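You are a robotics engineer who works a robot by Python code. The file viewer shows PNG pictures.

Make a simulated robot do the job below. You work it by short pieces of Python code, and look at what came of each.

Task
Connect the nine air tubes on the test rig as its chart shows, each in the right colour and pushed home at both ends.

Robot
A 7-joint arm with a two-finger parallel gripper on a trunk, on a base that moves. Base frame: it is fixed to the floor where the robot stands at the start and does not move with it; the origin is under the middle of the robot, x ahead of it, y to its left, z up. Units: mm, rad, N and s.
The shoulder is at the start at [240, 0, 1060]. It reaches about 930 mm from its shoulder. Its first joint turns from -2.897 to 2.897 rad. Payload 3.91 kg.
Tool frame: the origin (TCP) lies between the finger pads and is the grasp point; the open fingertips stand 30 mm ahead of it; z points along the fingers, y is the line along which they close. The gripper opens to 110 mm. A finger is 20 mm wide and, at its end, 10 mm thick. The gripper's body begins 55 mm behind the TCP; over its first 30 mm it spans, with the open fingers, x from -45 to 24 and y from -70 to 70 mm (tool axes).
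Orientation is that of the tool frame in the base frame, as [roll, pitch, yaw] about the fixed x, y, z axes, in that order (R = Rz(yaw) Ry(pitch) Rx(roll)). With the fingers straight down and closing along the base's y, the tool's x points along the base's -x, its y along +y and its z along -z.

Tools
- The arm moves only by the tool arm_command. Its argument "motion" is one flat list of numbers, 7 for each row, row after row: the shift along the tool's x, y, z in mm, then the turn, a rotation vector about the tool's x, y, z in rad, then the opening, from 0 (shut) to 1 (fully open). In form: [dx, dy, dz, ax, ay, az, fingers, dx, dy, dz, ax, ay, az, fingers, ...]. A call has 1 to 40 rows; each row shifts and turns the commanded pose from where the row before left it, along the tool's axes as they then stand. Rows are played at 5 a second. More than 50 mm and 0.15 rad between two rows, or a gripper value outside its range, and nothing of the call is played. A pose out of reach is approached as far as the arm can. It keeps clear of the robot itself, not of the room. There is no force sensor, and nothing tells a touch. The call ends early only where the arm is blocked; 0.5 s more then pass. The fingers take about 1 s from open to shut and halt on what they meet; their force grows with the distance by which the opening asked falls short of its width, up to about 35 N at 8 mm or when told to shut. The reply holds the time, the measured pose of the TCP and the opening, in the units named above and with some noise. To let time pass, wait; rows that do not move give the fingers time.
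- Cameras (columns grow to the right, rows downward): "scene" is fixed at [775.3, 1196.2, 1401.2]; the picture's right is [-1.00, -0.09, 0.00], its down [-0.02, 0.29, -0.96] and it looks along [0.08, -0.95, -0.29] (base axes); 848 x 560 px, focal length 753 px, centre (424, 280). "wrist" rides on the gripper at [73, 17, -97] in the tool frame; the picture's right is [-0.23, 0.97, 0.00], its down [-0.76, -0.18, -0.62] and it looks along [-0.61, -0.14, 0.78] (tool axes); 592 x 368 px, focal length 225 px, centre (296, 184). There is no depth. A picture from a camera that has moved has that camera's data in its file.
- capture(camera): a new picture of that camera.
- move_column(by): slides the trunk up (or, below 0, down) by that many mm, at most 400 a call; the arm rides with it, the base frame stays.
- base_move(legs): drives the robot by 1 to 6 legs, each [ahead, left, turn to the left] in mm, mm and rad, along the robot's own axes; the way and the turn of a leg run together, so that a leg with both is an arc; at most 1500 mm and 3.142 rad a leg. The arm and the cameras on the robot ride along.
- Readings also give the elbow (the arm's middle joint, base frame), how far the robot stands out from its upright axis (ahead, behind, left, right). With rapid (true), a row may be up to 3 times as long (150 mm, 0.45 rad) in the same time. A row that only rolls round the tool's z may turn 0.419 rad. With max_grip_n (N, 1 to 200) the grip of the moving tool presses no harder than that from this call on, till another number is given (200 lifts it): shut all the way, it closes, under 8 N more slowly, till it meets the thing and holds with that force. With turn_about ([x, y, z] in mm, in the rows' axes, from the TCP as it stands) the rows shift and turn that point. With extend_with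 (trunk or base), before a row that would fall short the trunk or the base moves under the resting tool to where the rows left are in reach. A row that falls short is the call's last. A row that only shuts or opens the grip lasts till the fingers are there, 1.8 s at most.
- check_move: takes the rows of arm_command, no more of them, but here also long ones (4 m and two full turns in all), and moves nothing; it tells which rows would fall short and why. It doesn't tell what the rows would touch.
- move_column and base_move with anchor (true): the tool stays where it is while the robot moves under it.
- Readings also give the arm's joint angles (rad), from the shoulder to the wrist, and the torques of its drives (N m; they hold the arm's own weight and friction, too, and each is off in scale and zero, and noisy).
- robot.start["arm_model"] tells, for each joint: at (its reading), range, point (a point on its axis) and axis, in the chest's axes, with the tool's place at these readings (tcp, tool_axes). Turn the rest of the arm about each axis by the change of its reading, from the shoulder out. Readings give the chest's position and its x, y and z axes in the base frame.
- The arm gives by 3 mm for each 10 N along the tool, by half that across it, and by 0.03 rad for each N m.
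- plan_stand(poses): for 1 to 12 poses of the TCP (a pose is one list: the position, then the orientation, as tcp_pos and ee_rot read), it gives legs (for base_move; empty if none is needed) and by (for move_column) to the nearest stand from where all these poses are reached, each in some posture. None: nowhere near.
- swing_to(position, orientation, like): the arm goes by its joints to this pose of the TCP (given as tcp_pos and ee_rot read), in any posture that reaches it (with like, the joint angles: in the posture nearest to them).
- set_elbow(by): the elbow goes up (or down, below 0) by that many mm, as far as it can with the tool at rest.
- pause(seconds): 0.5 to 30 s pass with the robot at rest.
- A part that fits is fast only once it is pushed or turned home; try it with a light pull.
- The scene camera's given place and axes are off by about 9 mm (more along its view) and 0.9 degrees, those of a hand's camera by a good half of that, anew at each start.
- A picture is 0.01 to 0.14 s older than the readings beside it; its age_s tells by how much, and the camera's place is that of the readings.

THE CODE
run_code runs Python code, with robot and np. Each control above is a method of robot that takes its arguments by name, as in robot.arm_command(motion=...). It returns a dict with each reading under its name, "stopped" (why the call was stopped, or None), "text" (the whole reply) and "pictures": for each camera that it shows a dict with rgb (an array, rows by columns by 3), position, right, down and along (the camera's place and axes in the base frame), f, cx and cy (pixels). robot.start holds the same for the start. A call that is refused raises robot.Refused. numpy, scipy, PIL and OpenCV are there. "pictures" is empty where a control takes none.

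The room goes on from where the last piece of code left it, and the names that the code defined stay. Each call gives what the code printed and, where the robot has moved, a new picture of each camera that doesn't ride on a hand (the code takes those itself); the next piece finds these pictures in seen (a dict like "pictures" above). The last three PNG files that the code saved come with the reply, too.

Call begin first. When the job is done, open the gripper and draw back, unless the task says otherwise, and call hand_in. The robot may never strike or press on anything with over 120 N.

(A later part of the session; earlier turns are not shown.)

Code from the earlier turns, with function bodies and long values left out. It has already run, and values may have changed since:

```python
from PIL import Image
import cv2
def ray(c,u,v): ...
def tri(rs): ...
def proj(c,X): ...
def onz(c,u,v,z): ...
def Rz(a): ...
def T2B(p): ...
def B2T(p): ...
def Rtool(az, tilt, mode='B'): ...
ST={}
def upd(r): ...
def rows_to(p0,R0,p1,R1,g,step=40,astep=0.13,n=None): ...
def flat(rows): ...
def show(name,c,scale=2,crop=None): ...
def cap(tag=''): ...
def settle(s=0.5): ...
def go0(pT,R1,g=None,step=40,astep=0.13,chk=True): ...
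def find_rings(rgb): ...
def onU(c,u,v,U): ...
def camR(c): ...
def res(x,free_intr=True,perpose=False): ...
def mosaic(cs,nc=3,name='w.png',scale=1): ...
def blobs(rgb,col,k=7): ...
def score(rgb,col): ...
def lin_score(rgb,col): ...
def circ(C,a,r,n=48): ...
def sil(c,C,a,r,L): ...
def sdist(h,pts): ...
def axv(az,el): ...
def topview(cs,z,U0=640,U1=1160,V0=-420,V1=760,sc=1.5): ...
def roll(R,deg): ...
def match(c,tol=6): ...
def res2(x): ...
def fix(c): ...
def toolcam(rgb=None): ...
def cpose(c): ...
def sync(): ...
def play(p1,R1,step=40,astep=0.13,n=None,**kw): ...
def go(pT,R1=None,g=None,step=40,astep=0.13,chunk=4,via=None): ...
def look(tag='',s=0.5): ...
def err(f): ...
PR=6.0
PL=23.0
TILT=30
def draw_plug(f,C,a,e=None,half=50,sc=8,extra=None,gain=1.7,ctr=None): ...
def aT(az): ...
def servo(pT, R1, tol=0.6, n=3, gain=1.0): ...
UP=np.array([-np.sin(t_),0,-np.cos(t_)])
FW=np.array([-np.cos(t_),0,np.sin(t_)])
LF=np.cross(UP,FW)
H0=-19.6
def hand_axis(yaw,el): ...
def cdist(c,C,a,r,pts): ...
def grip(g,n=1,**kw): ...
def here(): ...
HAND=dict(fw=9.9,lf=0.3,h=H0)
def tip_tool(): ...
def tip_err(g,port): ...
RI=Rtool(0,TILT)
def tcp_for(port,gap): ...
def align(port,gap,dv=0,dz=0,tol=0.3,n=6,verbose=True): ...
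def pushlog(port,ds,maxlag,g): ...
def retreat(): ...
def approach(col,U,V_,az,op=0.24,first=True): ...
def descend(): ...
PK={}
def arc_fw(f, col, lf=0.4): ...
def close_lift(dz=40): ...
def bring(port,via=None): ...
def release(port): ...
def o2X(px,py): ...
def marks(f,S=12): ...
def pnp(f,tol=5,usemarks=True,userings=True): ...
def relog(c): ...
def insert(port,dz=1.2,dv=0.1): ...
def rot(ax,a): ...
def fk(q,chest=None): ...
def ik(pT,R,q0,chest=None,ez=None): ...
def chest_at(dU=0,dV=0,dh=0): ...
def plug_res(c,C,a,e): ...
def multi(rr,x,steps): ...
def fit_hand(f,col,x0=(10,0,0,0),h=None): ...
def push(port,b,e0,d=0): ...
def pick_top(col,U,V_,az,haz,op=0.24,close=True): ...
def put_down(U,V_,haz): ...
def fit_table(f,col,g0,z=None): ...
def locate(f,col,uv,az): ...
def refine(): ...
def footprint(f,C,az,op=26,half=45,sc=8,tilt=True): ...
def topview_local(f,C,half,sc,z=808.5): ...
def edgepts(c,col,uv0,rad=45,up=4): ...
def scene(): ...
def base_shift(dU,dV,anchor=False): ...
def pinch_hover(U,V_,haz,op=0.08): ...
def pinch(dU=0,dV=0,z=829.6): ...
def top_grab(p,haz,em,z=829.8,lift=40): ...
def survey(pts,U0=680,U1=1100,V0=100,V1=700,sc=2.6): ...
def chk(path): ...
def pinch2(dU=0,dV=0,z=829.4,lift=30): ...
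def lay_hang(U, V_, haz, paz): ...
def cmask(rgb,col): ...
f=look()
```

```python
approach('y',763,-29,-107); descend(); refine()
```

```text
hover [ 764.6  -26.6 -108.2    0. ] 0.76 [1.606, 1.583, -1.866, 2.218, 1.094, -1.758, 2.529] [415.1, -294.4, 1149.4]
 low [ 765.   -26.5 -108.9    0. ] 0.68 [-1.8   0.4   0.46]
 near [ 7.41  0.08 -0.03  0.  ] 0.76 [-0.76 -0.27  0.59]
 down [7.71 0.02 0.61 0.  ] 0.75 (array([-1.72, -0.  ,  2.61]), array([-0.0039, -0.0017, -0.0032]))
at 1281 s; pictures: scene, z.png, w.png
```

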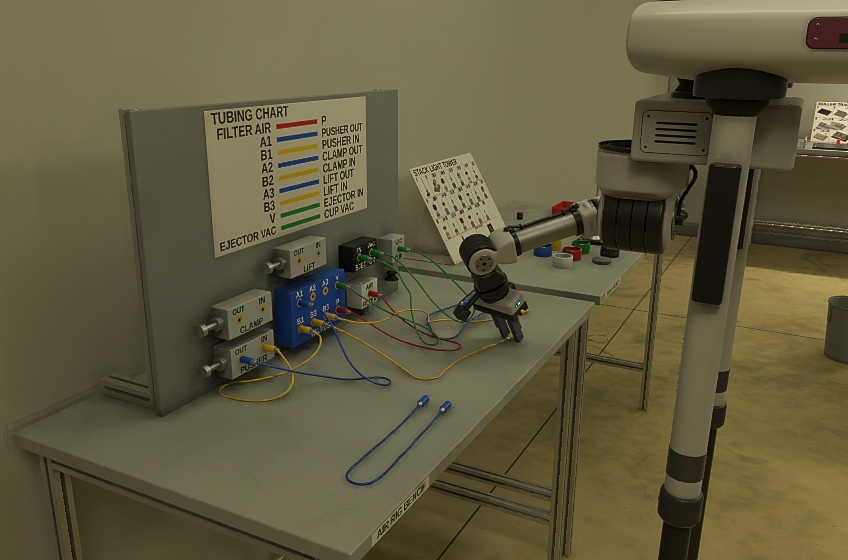

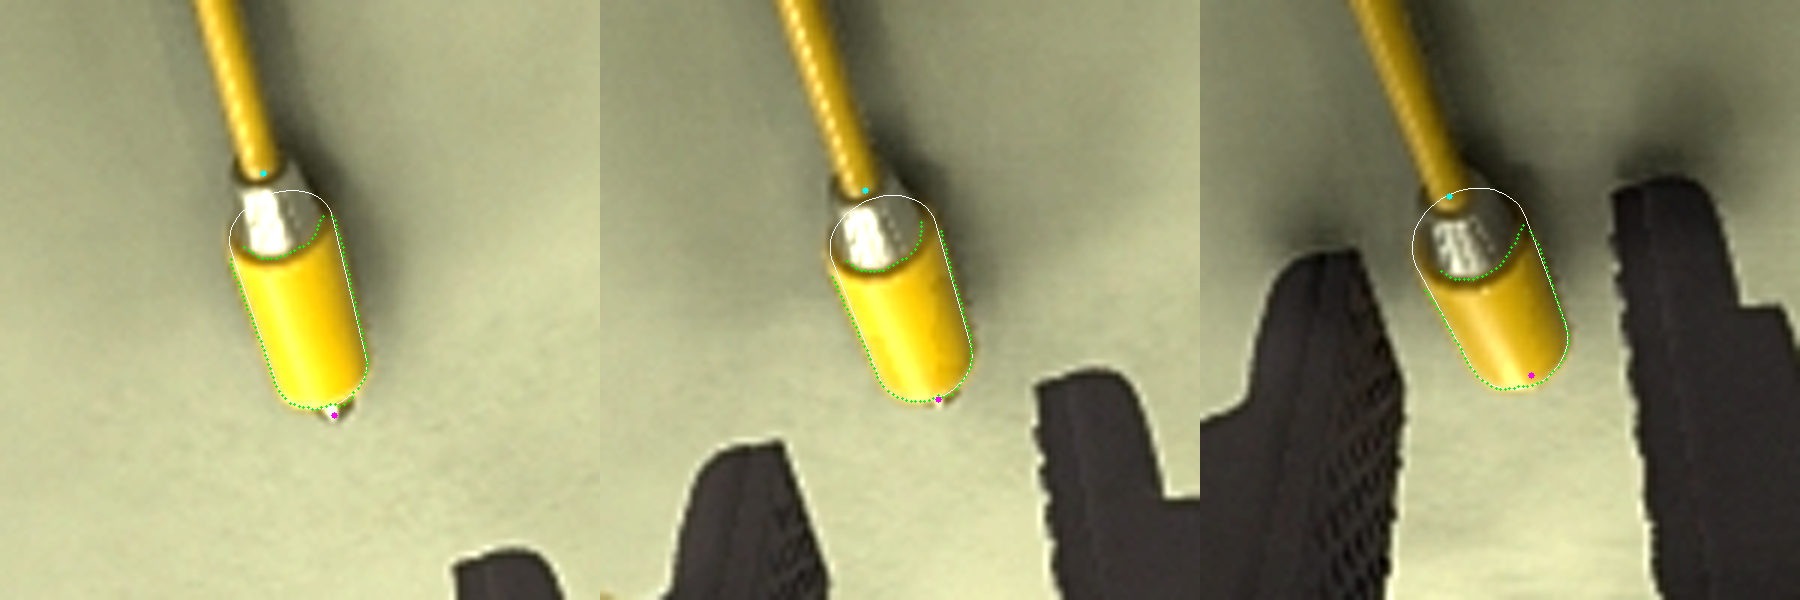

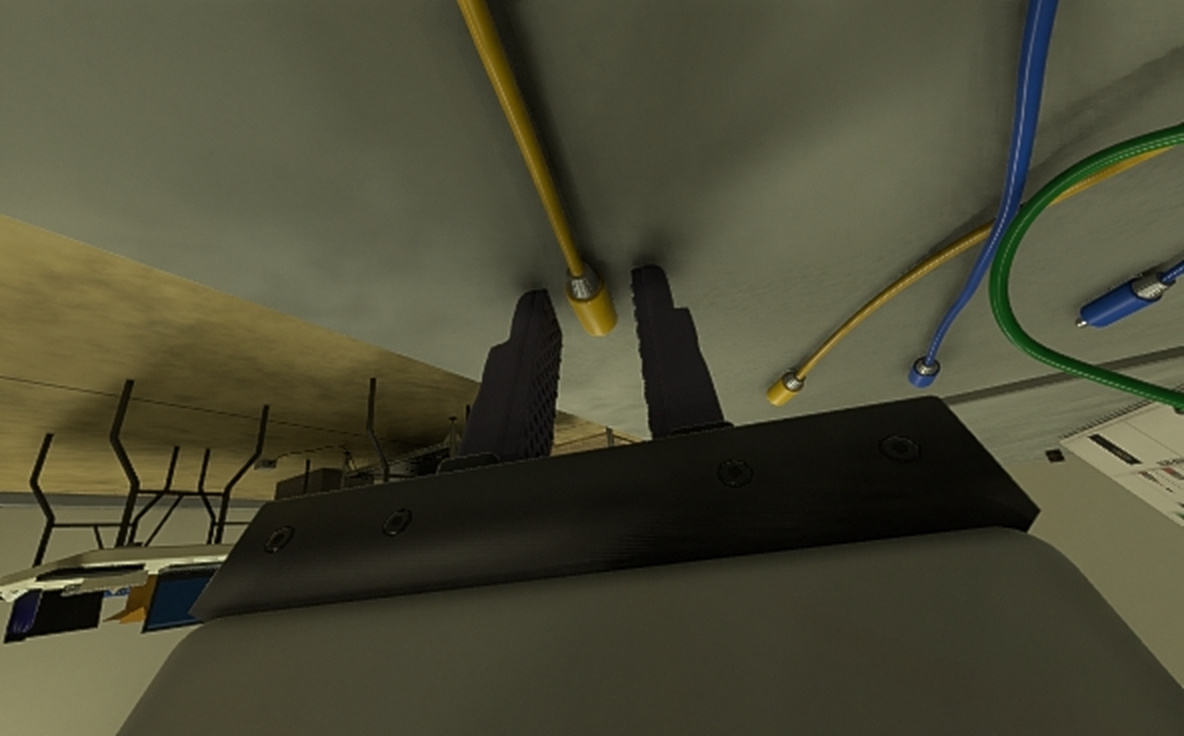

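```python
close_lift(60)
go([860,60,1020],Rtool(-70,TILT),step=22,astep=0.1)
go([920,200,1090],Rtool(-30,TILT),step=22,astep=0.1)
go([940,360,1070],Rtool(0,TILT),step=22,astep=0.1)
f=look();print(arc_fw(f,'y'));show('w.png',f)
```

```text
arc 7.33 7.6 6.04 opening 11.3
10.961974869119533
at 1295 s; pictures: scene, z.png, w.png
```

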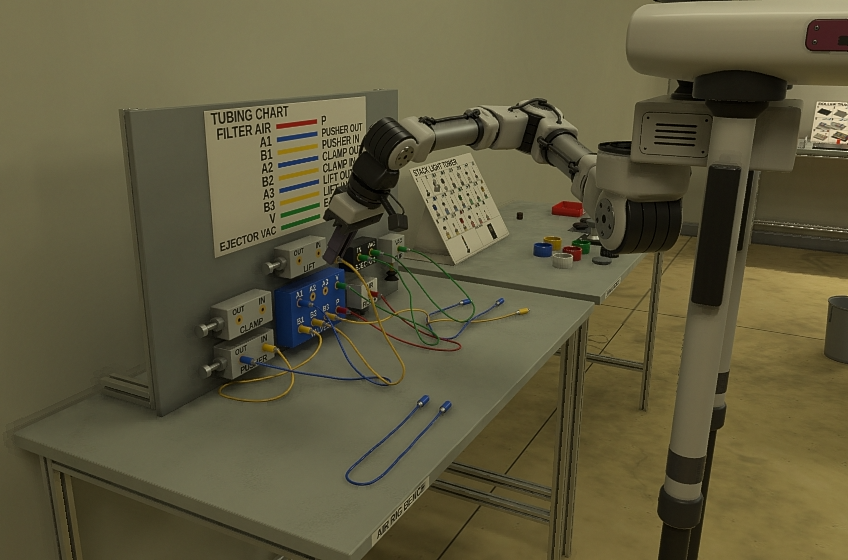

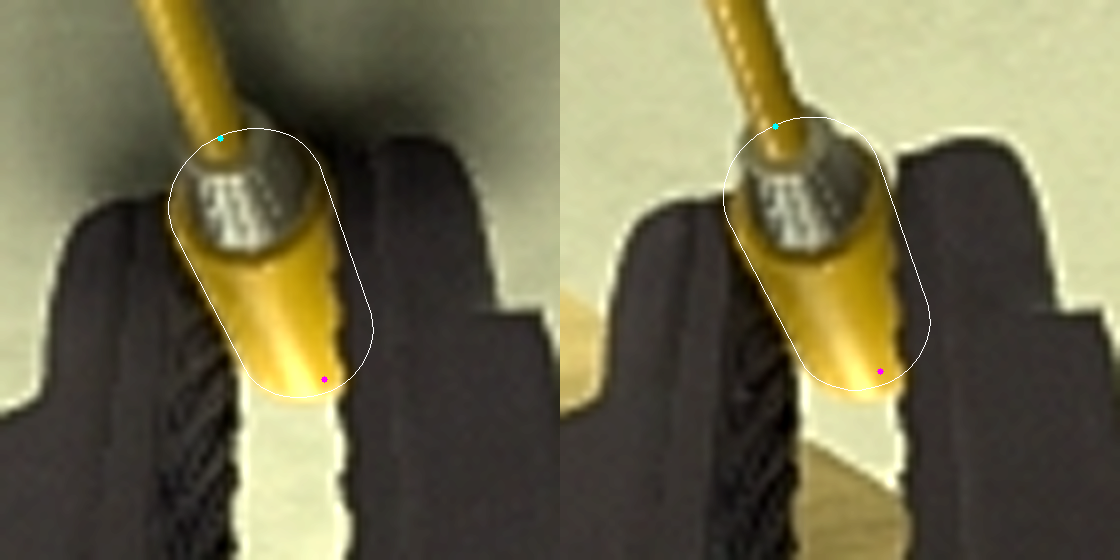

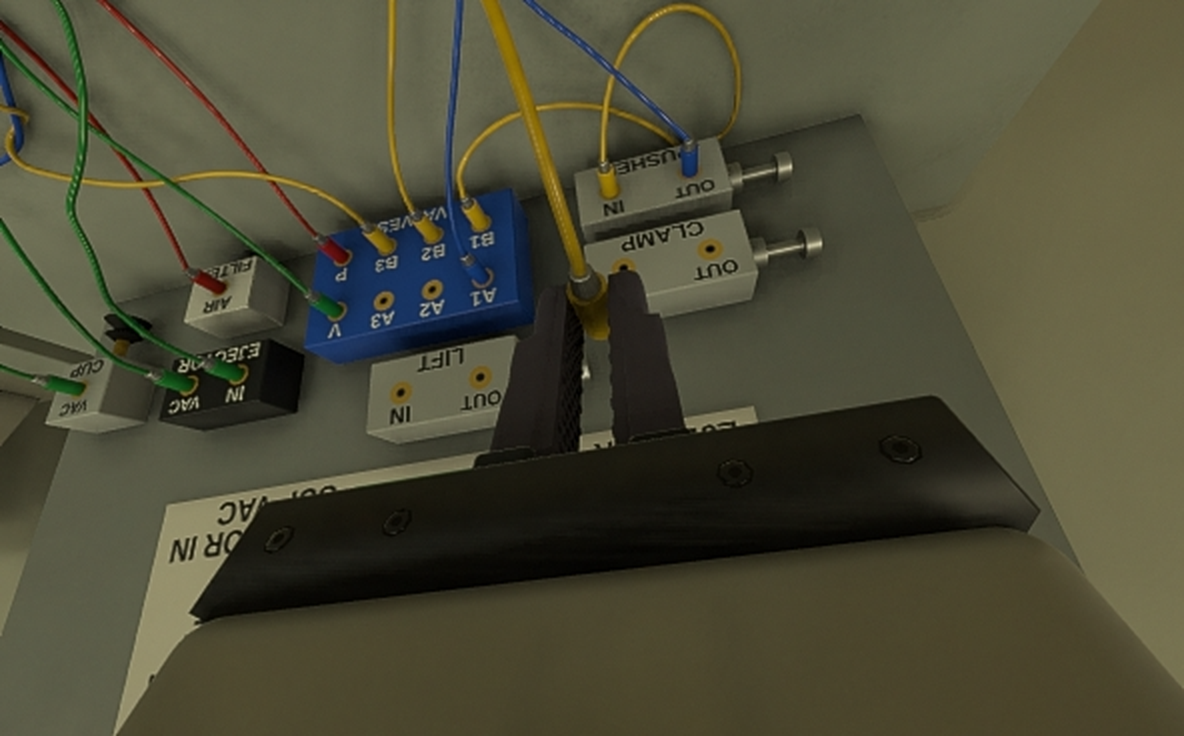

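```python
t1=draw_plug(toolcam(f['rgb']),7.6*FW+0.4*LF+H0*UP,FW,half=35,ctr=(297,153))
go([945,400,1040],Rtool(0,TILT),step=20);f=look();print(arc_fw(f,'y'),ST['r']['opening'])
t2=draw_plug(toolcam(f['rgb']),7.6*FW+0.4*LF+H0*UP,FW,half=35,ctr=(297,153))
Image.fromarray(np.hstack([PK['t'][0],t1,t2])).save('z.png')
```

```text
10.83371388553946 11.4
at 1298 s; pictures: scene, z.png
```

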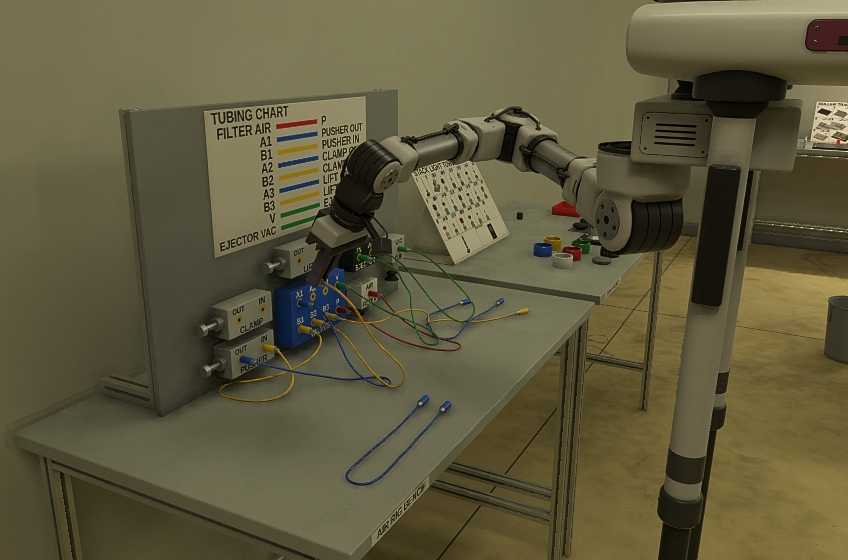

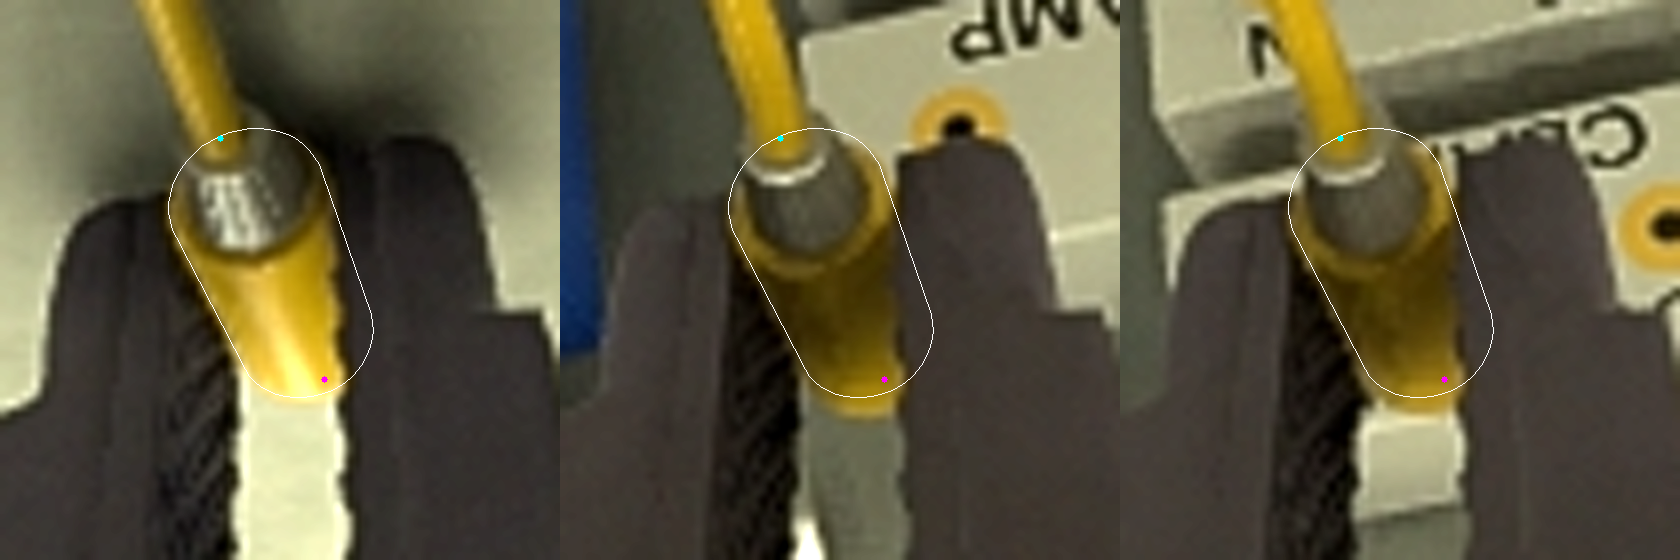

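```python
print(PL,PR,FW,UP,LF,H0)
tc=toolcam(f['rgb'])
def ov(img,fw,h,pit,half=24,sc=12,ctr=(297,150)):
    tc=toolcam(img);a=FW*np.cos(np.radians(pit))+UP*np.sin(np.radians(pit));b=np.cross(a,LF);C=fw*FW+0.4*LF+h*UP
    im=cv2.resize(np.clip(img[ctr[1]-half:ctr[1]+half,ctr[0]-half:ctr[0]+half]*2.0,0,255).astype(np.uint8),None,fx=sc,fy=sc,interpolation=cv2.INTER_CUBIC)
    th=np.linspace(0,2*np.pi,40)
    for s,r in [(PL/2,PR),(-PL/2,PR),(-PL/2-8,3.3)]:
        X=C+s*a+r*(np.outer(np.cos(th),LF)+np.outer(np.sin(th),b));uv=(proj(tc,X)-[ctr[0]-half,ctr[1]-half])*sc
        for p in uv: cv2.circle(im,(int(p[0]),int(p[1])),1,(0,255,255),-1)
    return im
Image.fromarray(np.hstack([ov(PK['lift']['rgb'],7.6,H0,0),ov(f['rgb'],7.6,H0,0),ov(f['rgb'],7.6,H0+0.9,4)])).save('z.png')
```

```text
23.0 6.0 [-0.8660254  0.         0.5      ] [-0.5        0.        -0.8660254] [0. 1. 0.] -19.6
at 1298 s; pictures: z.png
```

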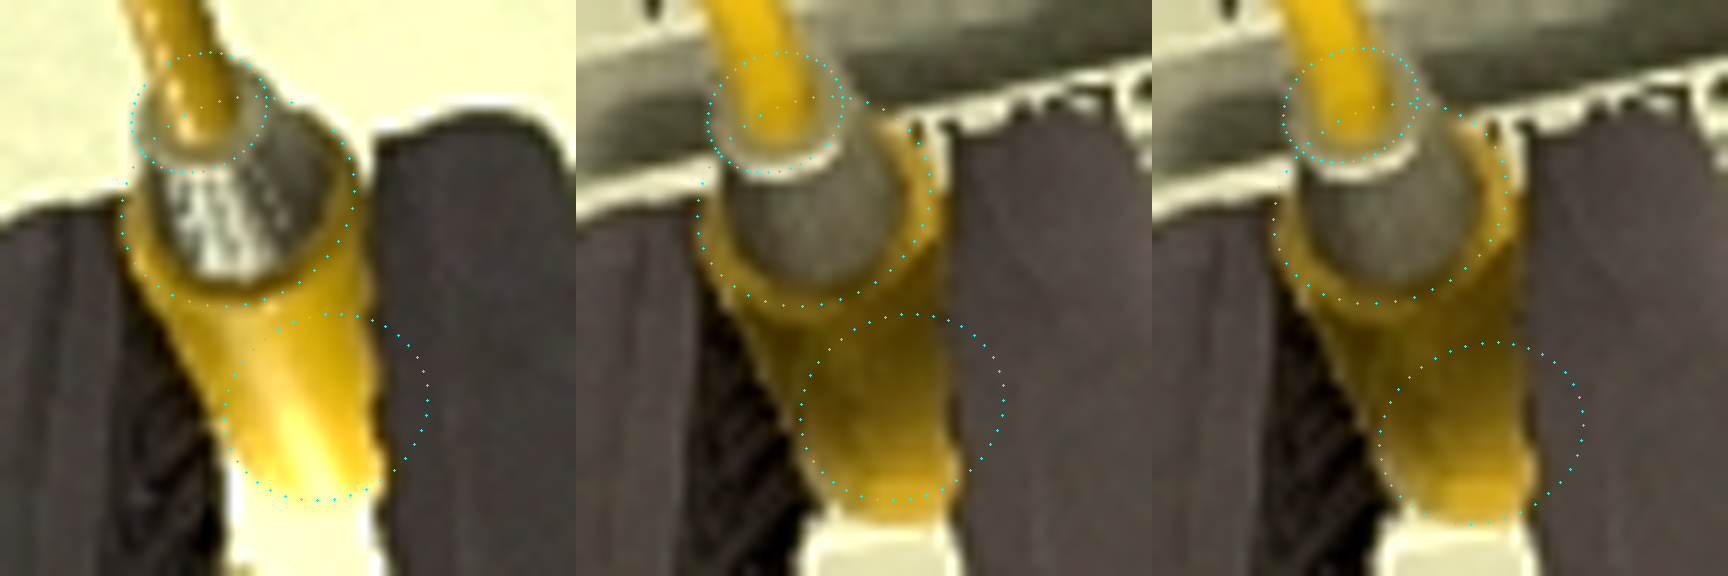

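```python
HAND.update(fw=7.6,h=H0+1.6)
g=bring('CL_IN',via=[([975,365,975],0)])
print(arc_fw(g,'y'))
Image.fromarray(ov(g['rgb'],7.6,H0+0.9,3)).save('a.png')
```

```text
bring 31 0.055 ['CL_OUT', 'A2', 'A3'] [-12.41   0.18   0.41] [731.8, -251.0, 1175.0] [0.696, 1.653, -1.698, 1.805, 1.122, -1.222, 1.243]
9.473316687416503
at 1301 s; pictures: scene, w.png, a.png
```

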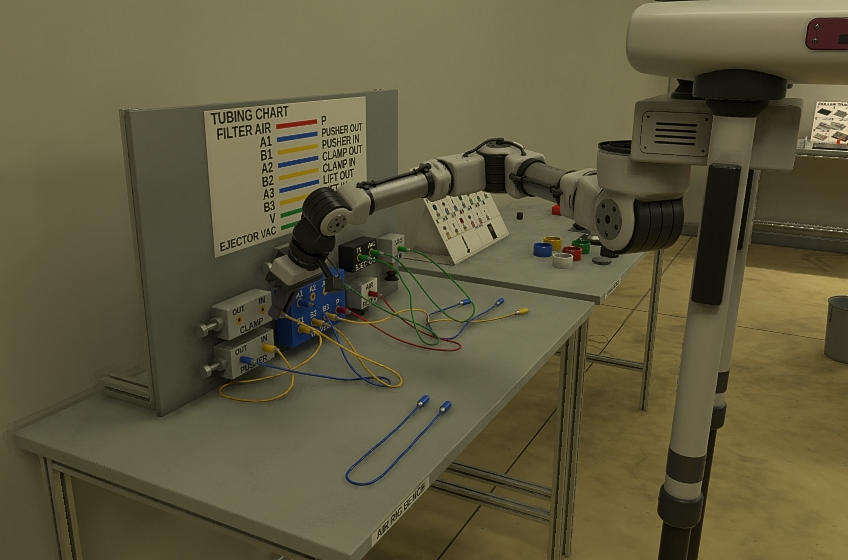

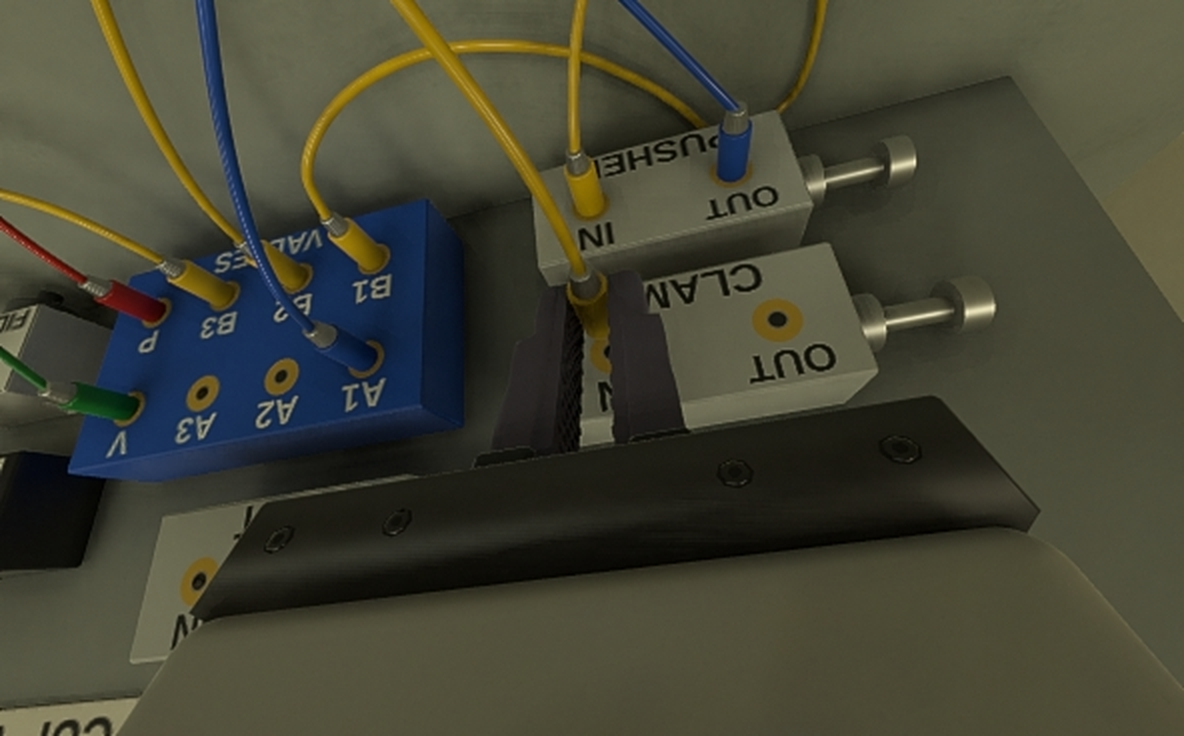

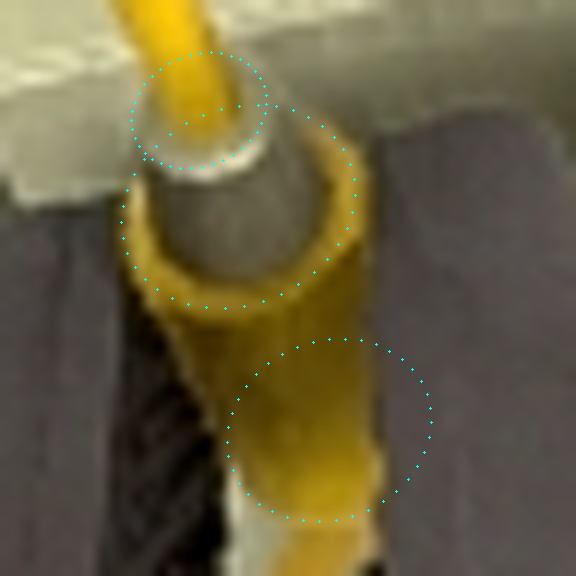

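```python
insert('CL_IN',dz=1.5); release('CL_IN')
```

```text
start [-2.54 -0.21  1.21] 33
 depth/lag -0.7/0.2 1.2/0.3 2.3/1.2 3.1/2.4 4.4/3.1 5.2/4.3 6.0/5.4 9.2/4.2 9.9/5.6 9.9/7.5 [9.94 0.12 1.74]
 pull [9.78 0.09 1.94] [-0.002  -0.0048  0.0004]
 reseat [9.93 0.11 1.83]
at 1322 s; pictures: scene, z.png, w.png
```

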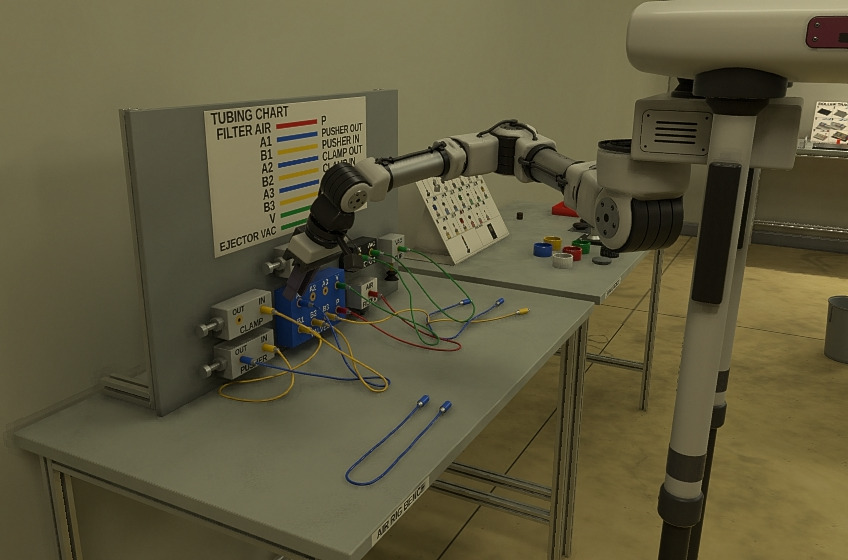

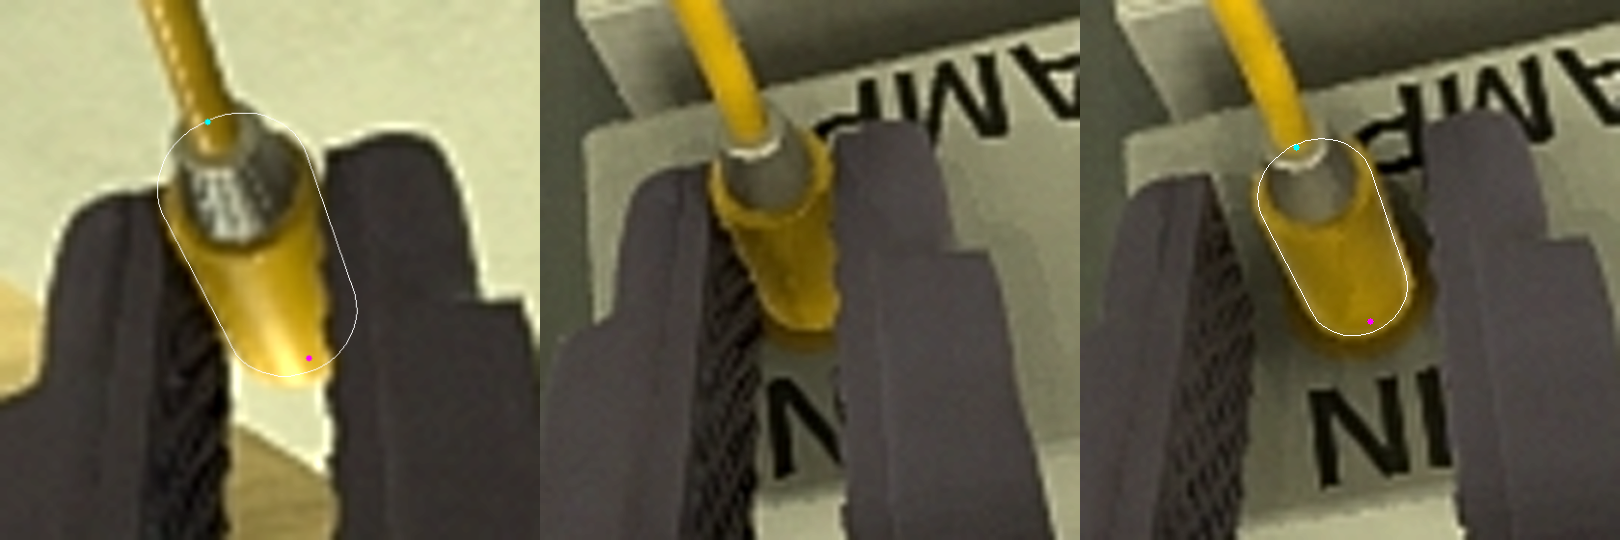

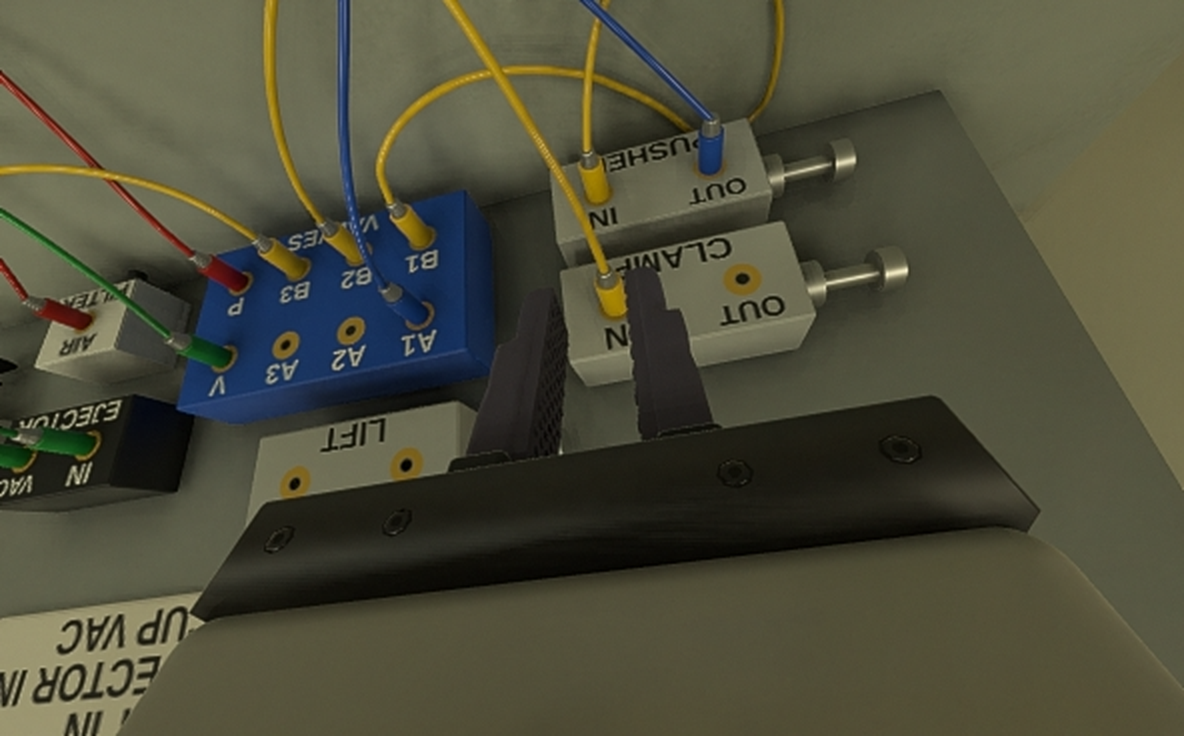

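```python
go([930,350,1030],Rtool(0,10),g=0.24)
base_shift(-90,130)
go([800,360,950],Rtool(-50,15))
print(chk([([790,345,900],Rtool(-89,TILT)),([790,342,828],Rtool(-89,TILT)),([745,342,828],Rtool(-89,TILT)),([900,400,1000],Rtool(-20,TILT)),(tcp_for('CL_OUT',-20),RI),(tcp_for('A2',-20),RI)]))
approach('b',790,333,-89)
```

```text
base [144. 386.   0.] -0.389 [ 841.  480. 1031.] [654.6, -110.8, 1230.5] [0.834, 1.792, -1.492, 2.019, 1.642, -1.484, 1.218]
every row is in reach
 hover [789.  336.3 -88.1   0. ] 0.8 [0.867, 1.691, -1.911, 2.086, 1.328, -1.707, 2.801] [649.8, -123.8, 1183.9]
 low [790.5 339.9 -88.1   0. ] 0.79 [ 3.64  1.59 -1.73]
at 1332 s; pictures: scene, z.png, w.png
```

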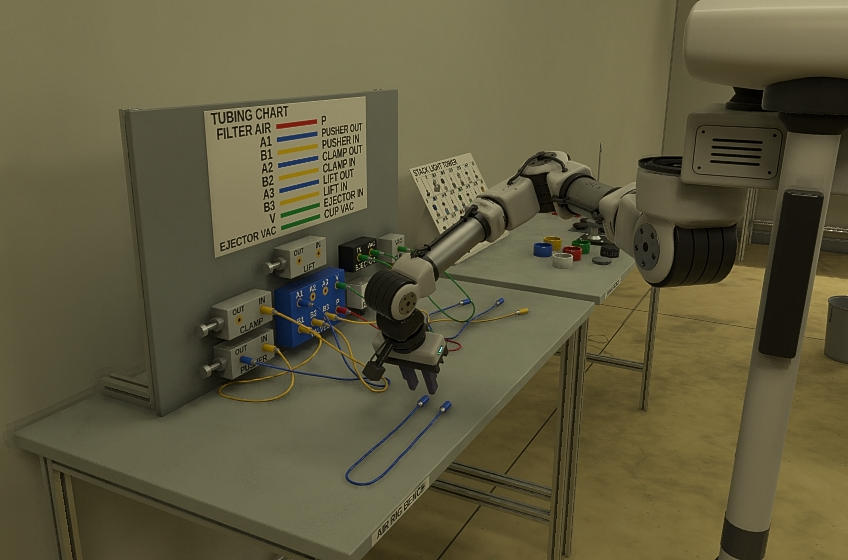

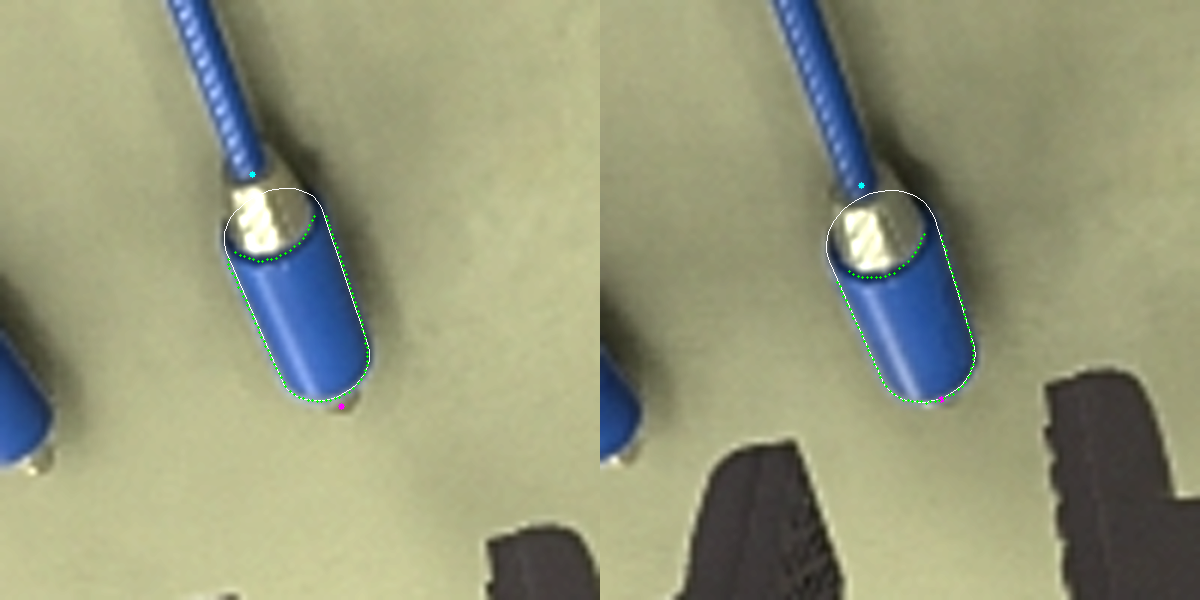

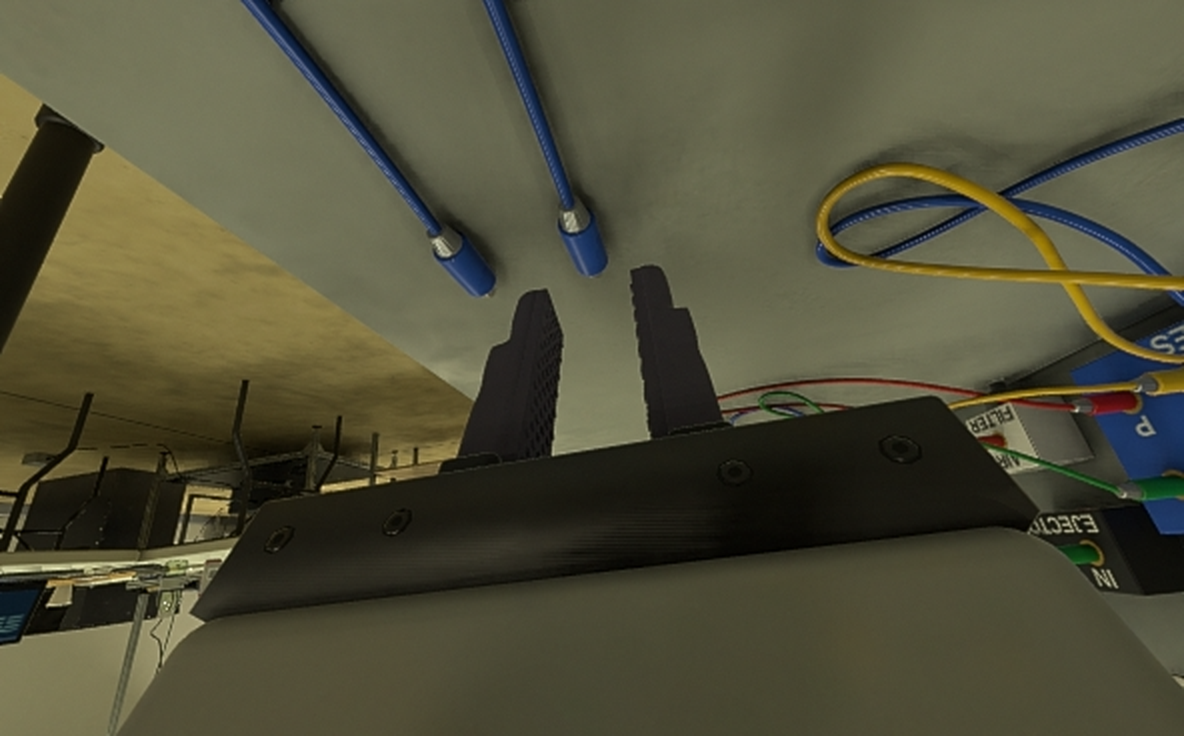

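```python
descend(); refine(); close_lift(60)
go([870,380,930],Rtool(-55,TILT),step=20,astep=0.1)
go([950,425,965],Rtool(-10,TILT),step=20,astep=0.1)
f=look();print(arc_fw(f,'b'),HAND);show('w.png',f)
Image.fromarray(np.hstack([ov(PK['lift']['rgb'],HAND['fw'],H0,0),ov(f['rgb'],HAND['fw'],H0,0)])).save('z.png')
```

```text
near [7.16 0.68 0.34 0.  ] 0.77 [ 2.26  0.77 -0.72]
 down [8.02 0.74 0.59 0.  ] 0.76 (array([ 0.55, -0.1 , -0.72]), array([ 0.0009, -0.0007,  0.0026]))
 arc 8.08 8.03 7.84 opening 11.3
8.1142430620478 {'fw': np.float64(7.839049418831043), 'lf': 0.15, 'h': -19.6}
at 1345 s; pictures: scene, w.png, z.png
```

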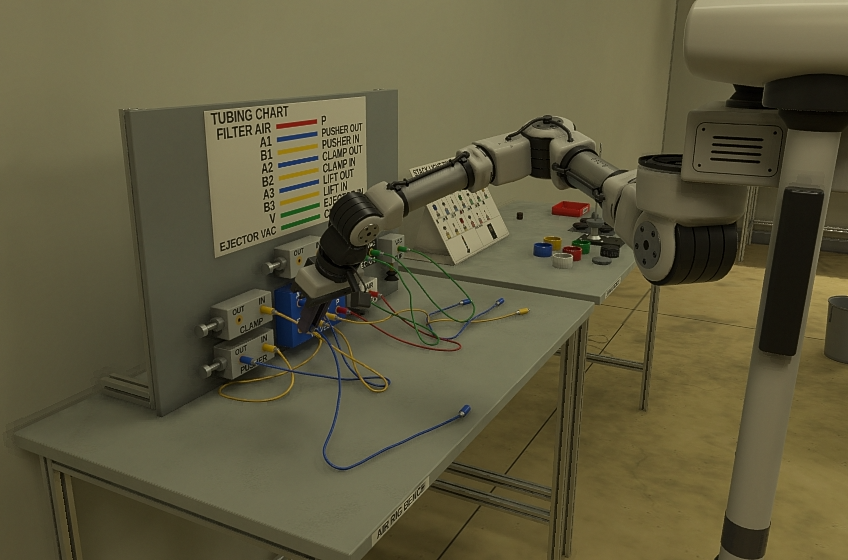

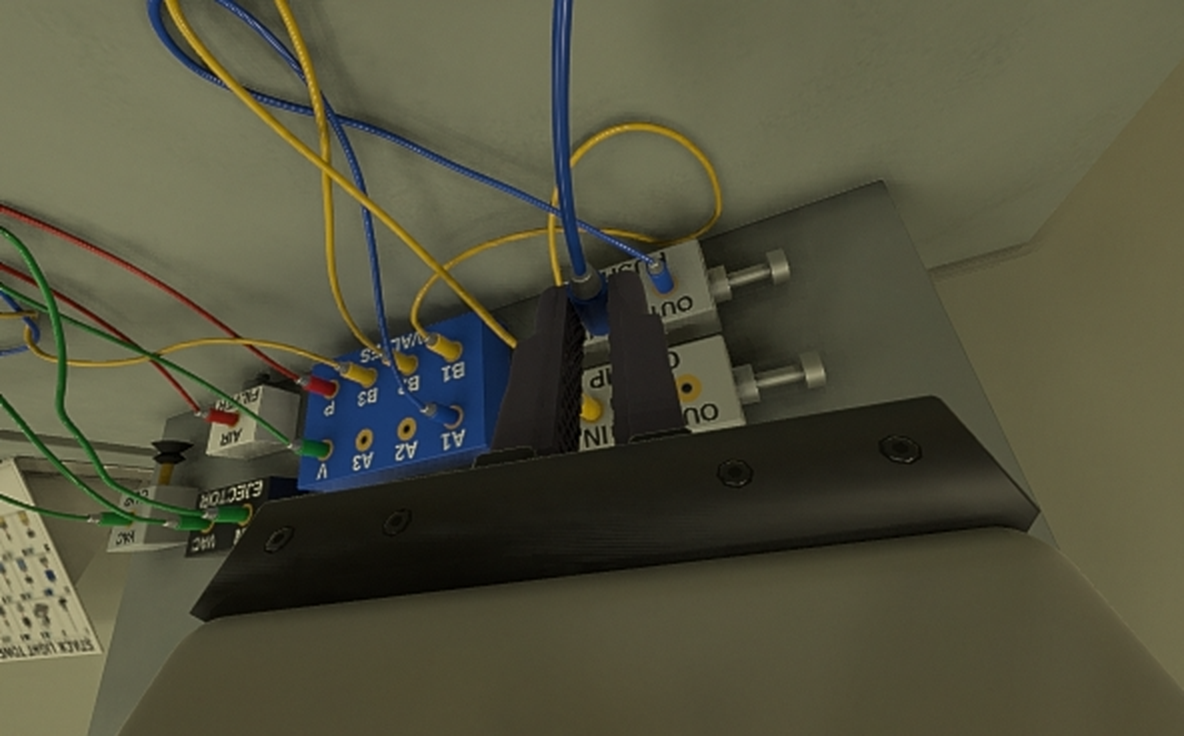

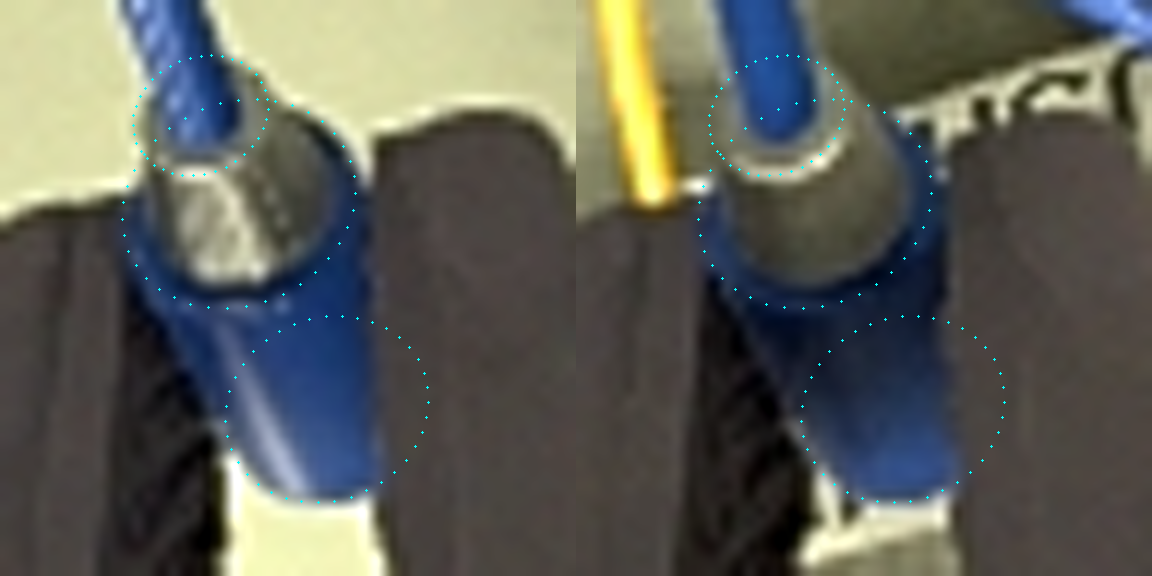

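```python
ims=[]
for p in ([955,450,1040],[965,480,1110],[985,500,1170]):
    go(p,Rtool(-10,TILT),step=12);settle();ims.append(cv2.resize(scene()['rgb'][330:510,290:530],None,fx=2.3,fy=2.3,interpolation=cv2.INTER_CUBIC))
Image.fromarray(np.hstack(ims)).save('z.png')
```

```text
at 1353 s; pictures: scene, z.png
```

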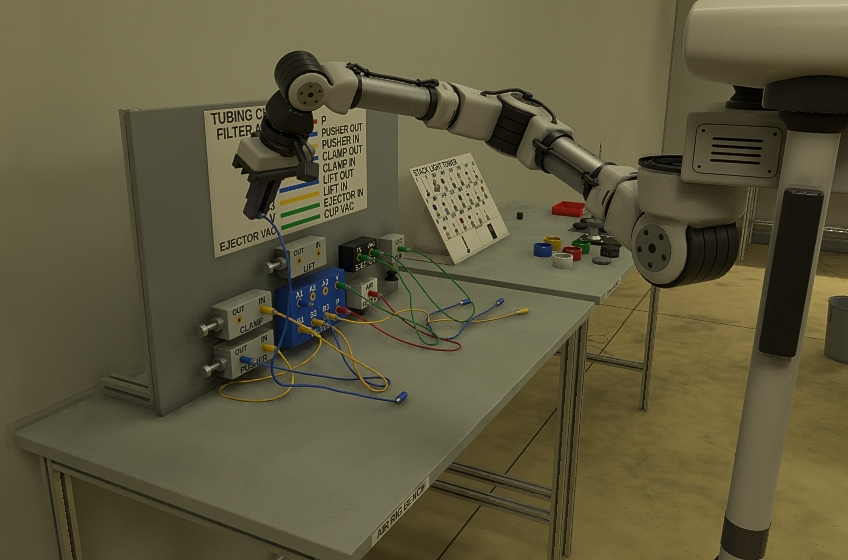

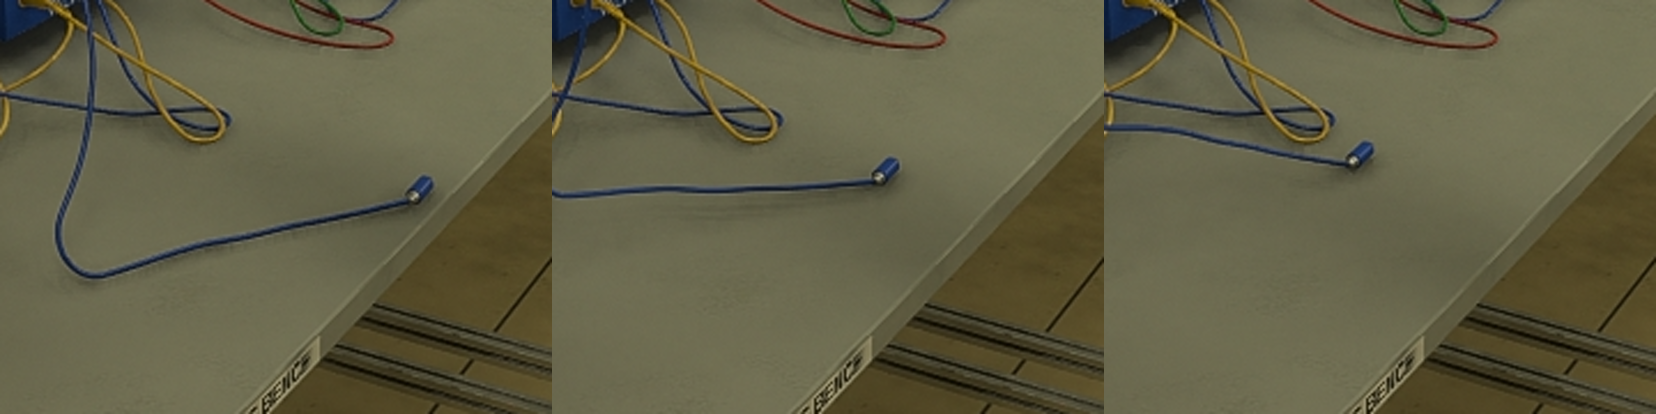

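```python
go([975,540,1060],Rtool(-10,TILT),step=15)
go([970,520,975],Rtool(-10,TILT),step=15)
f=look();print(arc_fw(f,'b'))
g=bring('CL_OUT',via=[([985,440,965],0)])
Image.fromarray(np.hstack([ov(f['rgb'],HAND['fw'],H0,0),ov(g['rgb'],HAND['fw'],H0,0)])).save('z.png')
```

```text
8.637462945461403
 bring 29 0.103 ['A2', 'A3', 'LI_OUT', 'LI_IN'] [-10.28   1.73  -0.08] [706.1, -93.8, 1161.5] [0.679, 1.585, -1.665, 1.47, 1.182, -1.131, 0.922]
at 1362 s; pictures: scene, w.png, z.png
```

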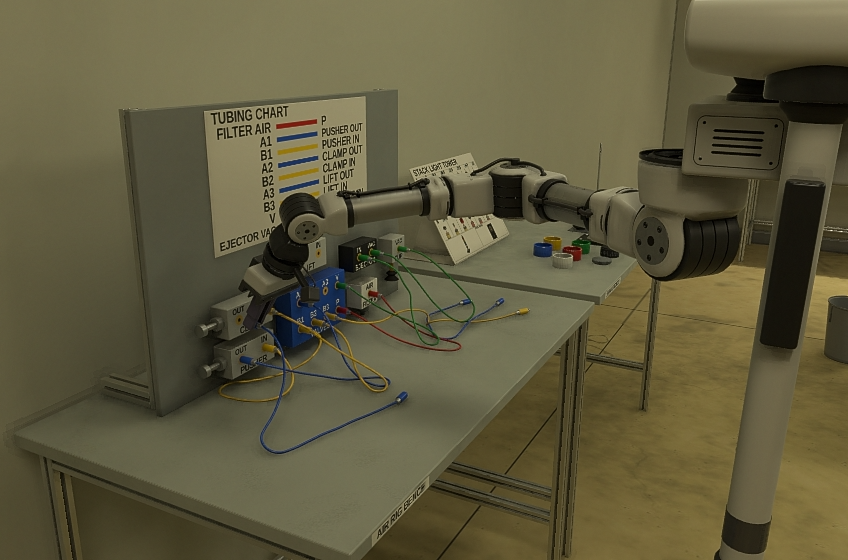

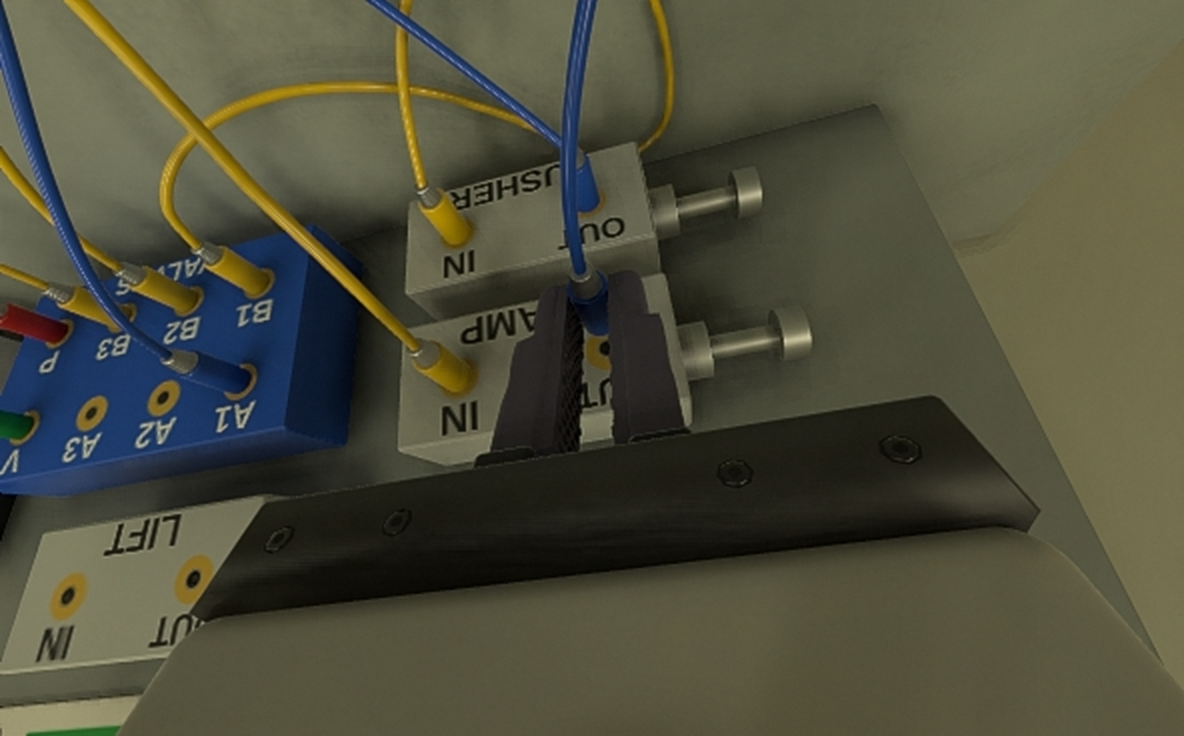

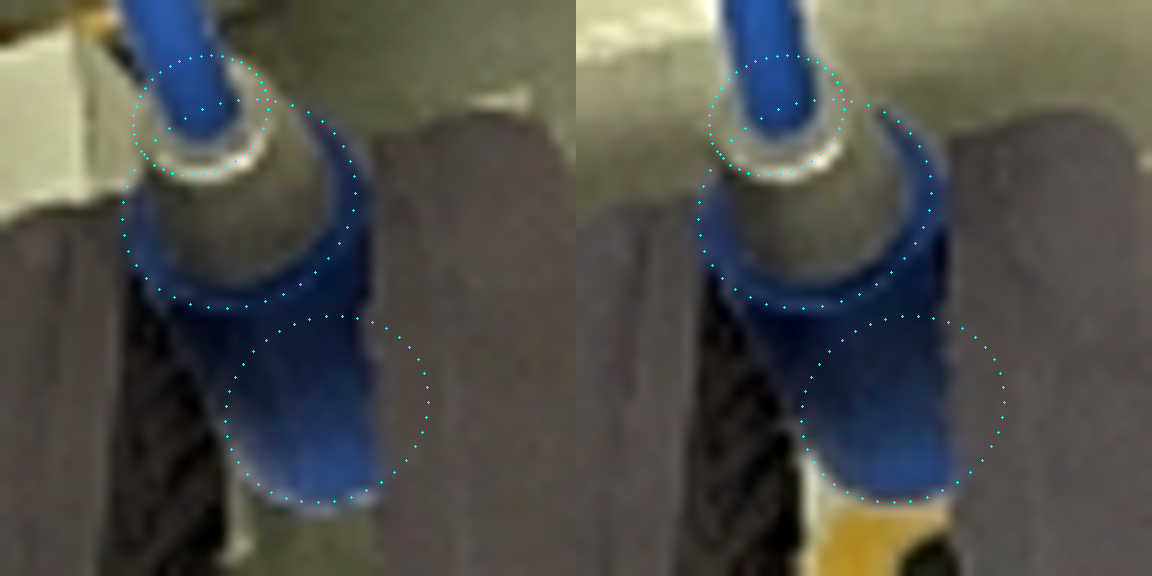

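```python
HAND['fw']=8.0
insert('CL_OUT',dz=1.5); release('CL_OUT')
go([920,420,1010],Rtool(-10,10),g=0.24)
go([830,350,950],Rtool(-40,0))
f=look()
Image.fromarray(topview_local(f,[840,340],80,5)).save('a.png')
```

```text
start [-2.63  0.42  1.27] 30
 depth/lag -1.2/0.6 0.8/0.5 2.1/1.3 2.8/2.6 4.0/3.4 4.9/4.4 5.7/5.7 8.8/4.6 9.8/5.5 9.9/7.5 [9.9  0.13 1.37]
 pull [9.72 0.11 1.57] [-0.     -0.0117  0.003 ]
 reseat [9.91 0.12 1.46]
at 1386 s; pictures: scene, z.png, w.png, a.png
```

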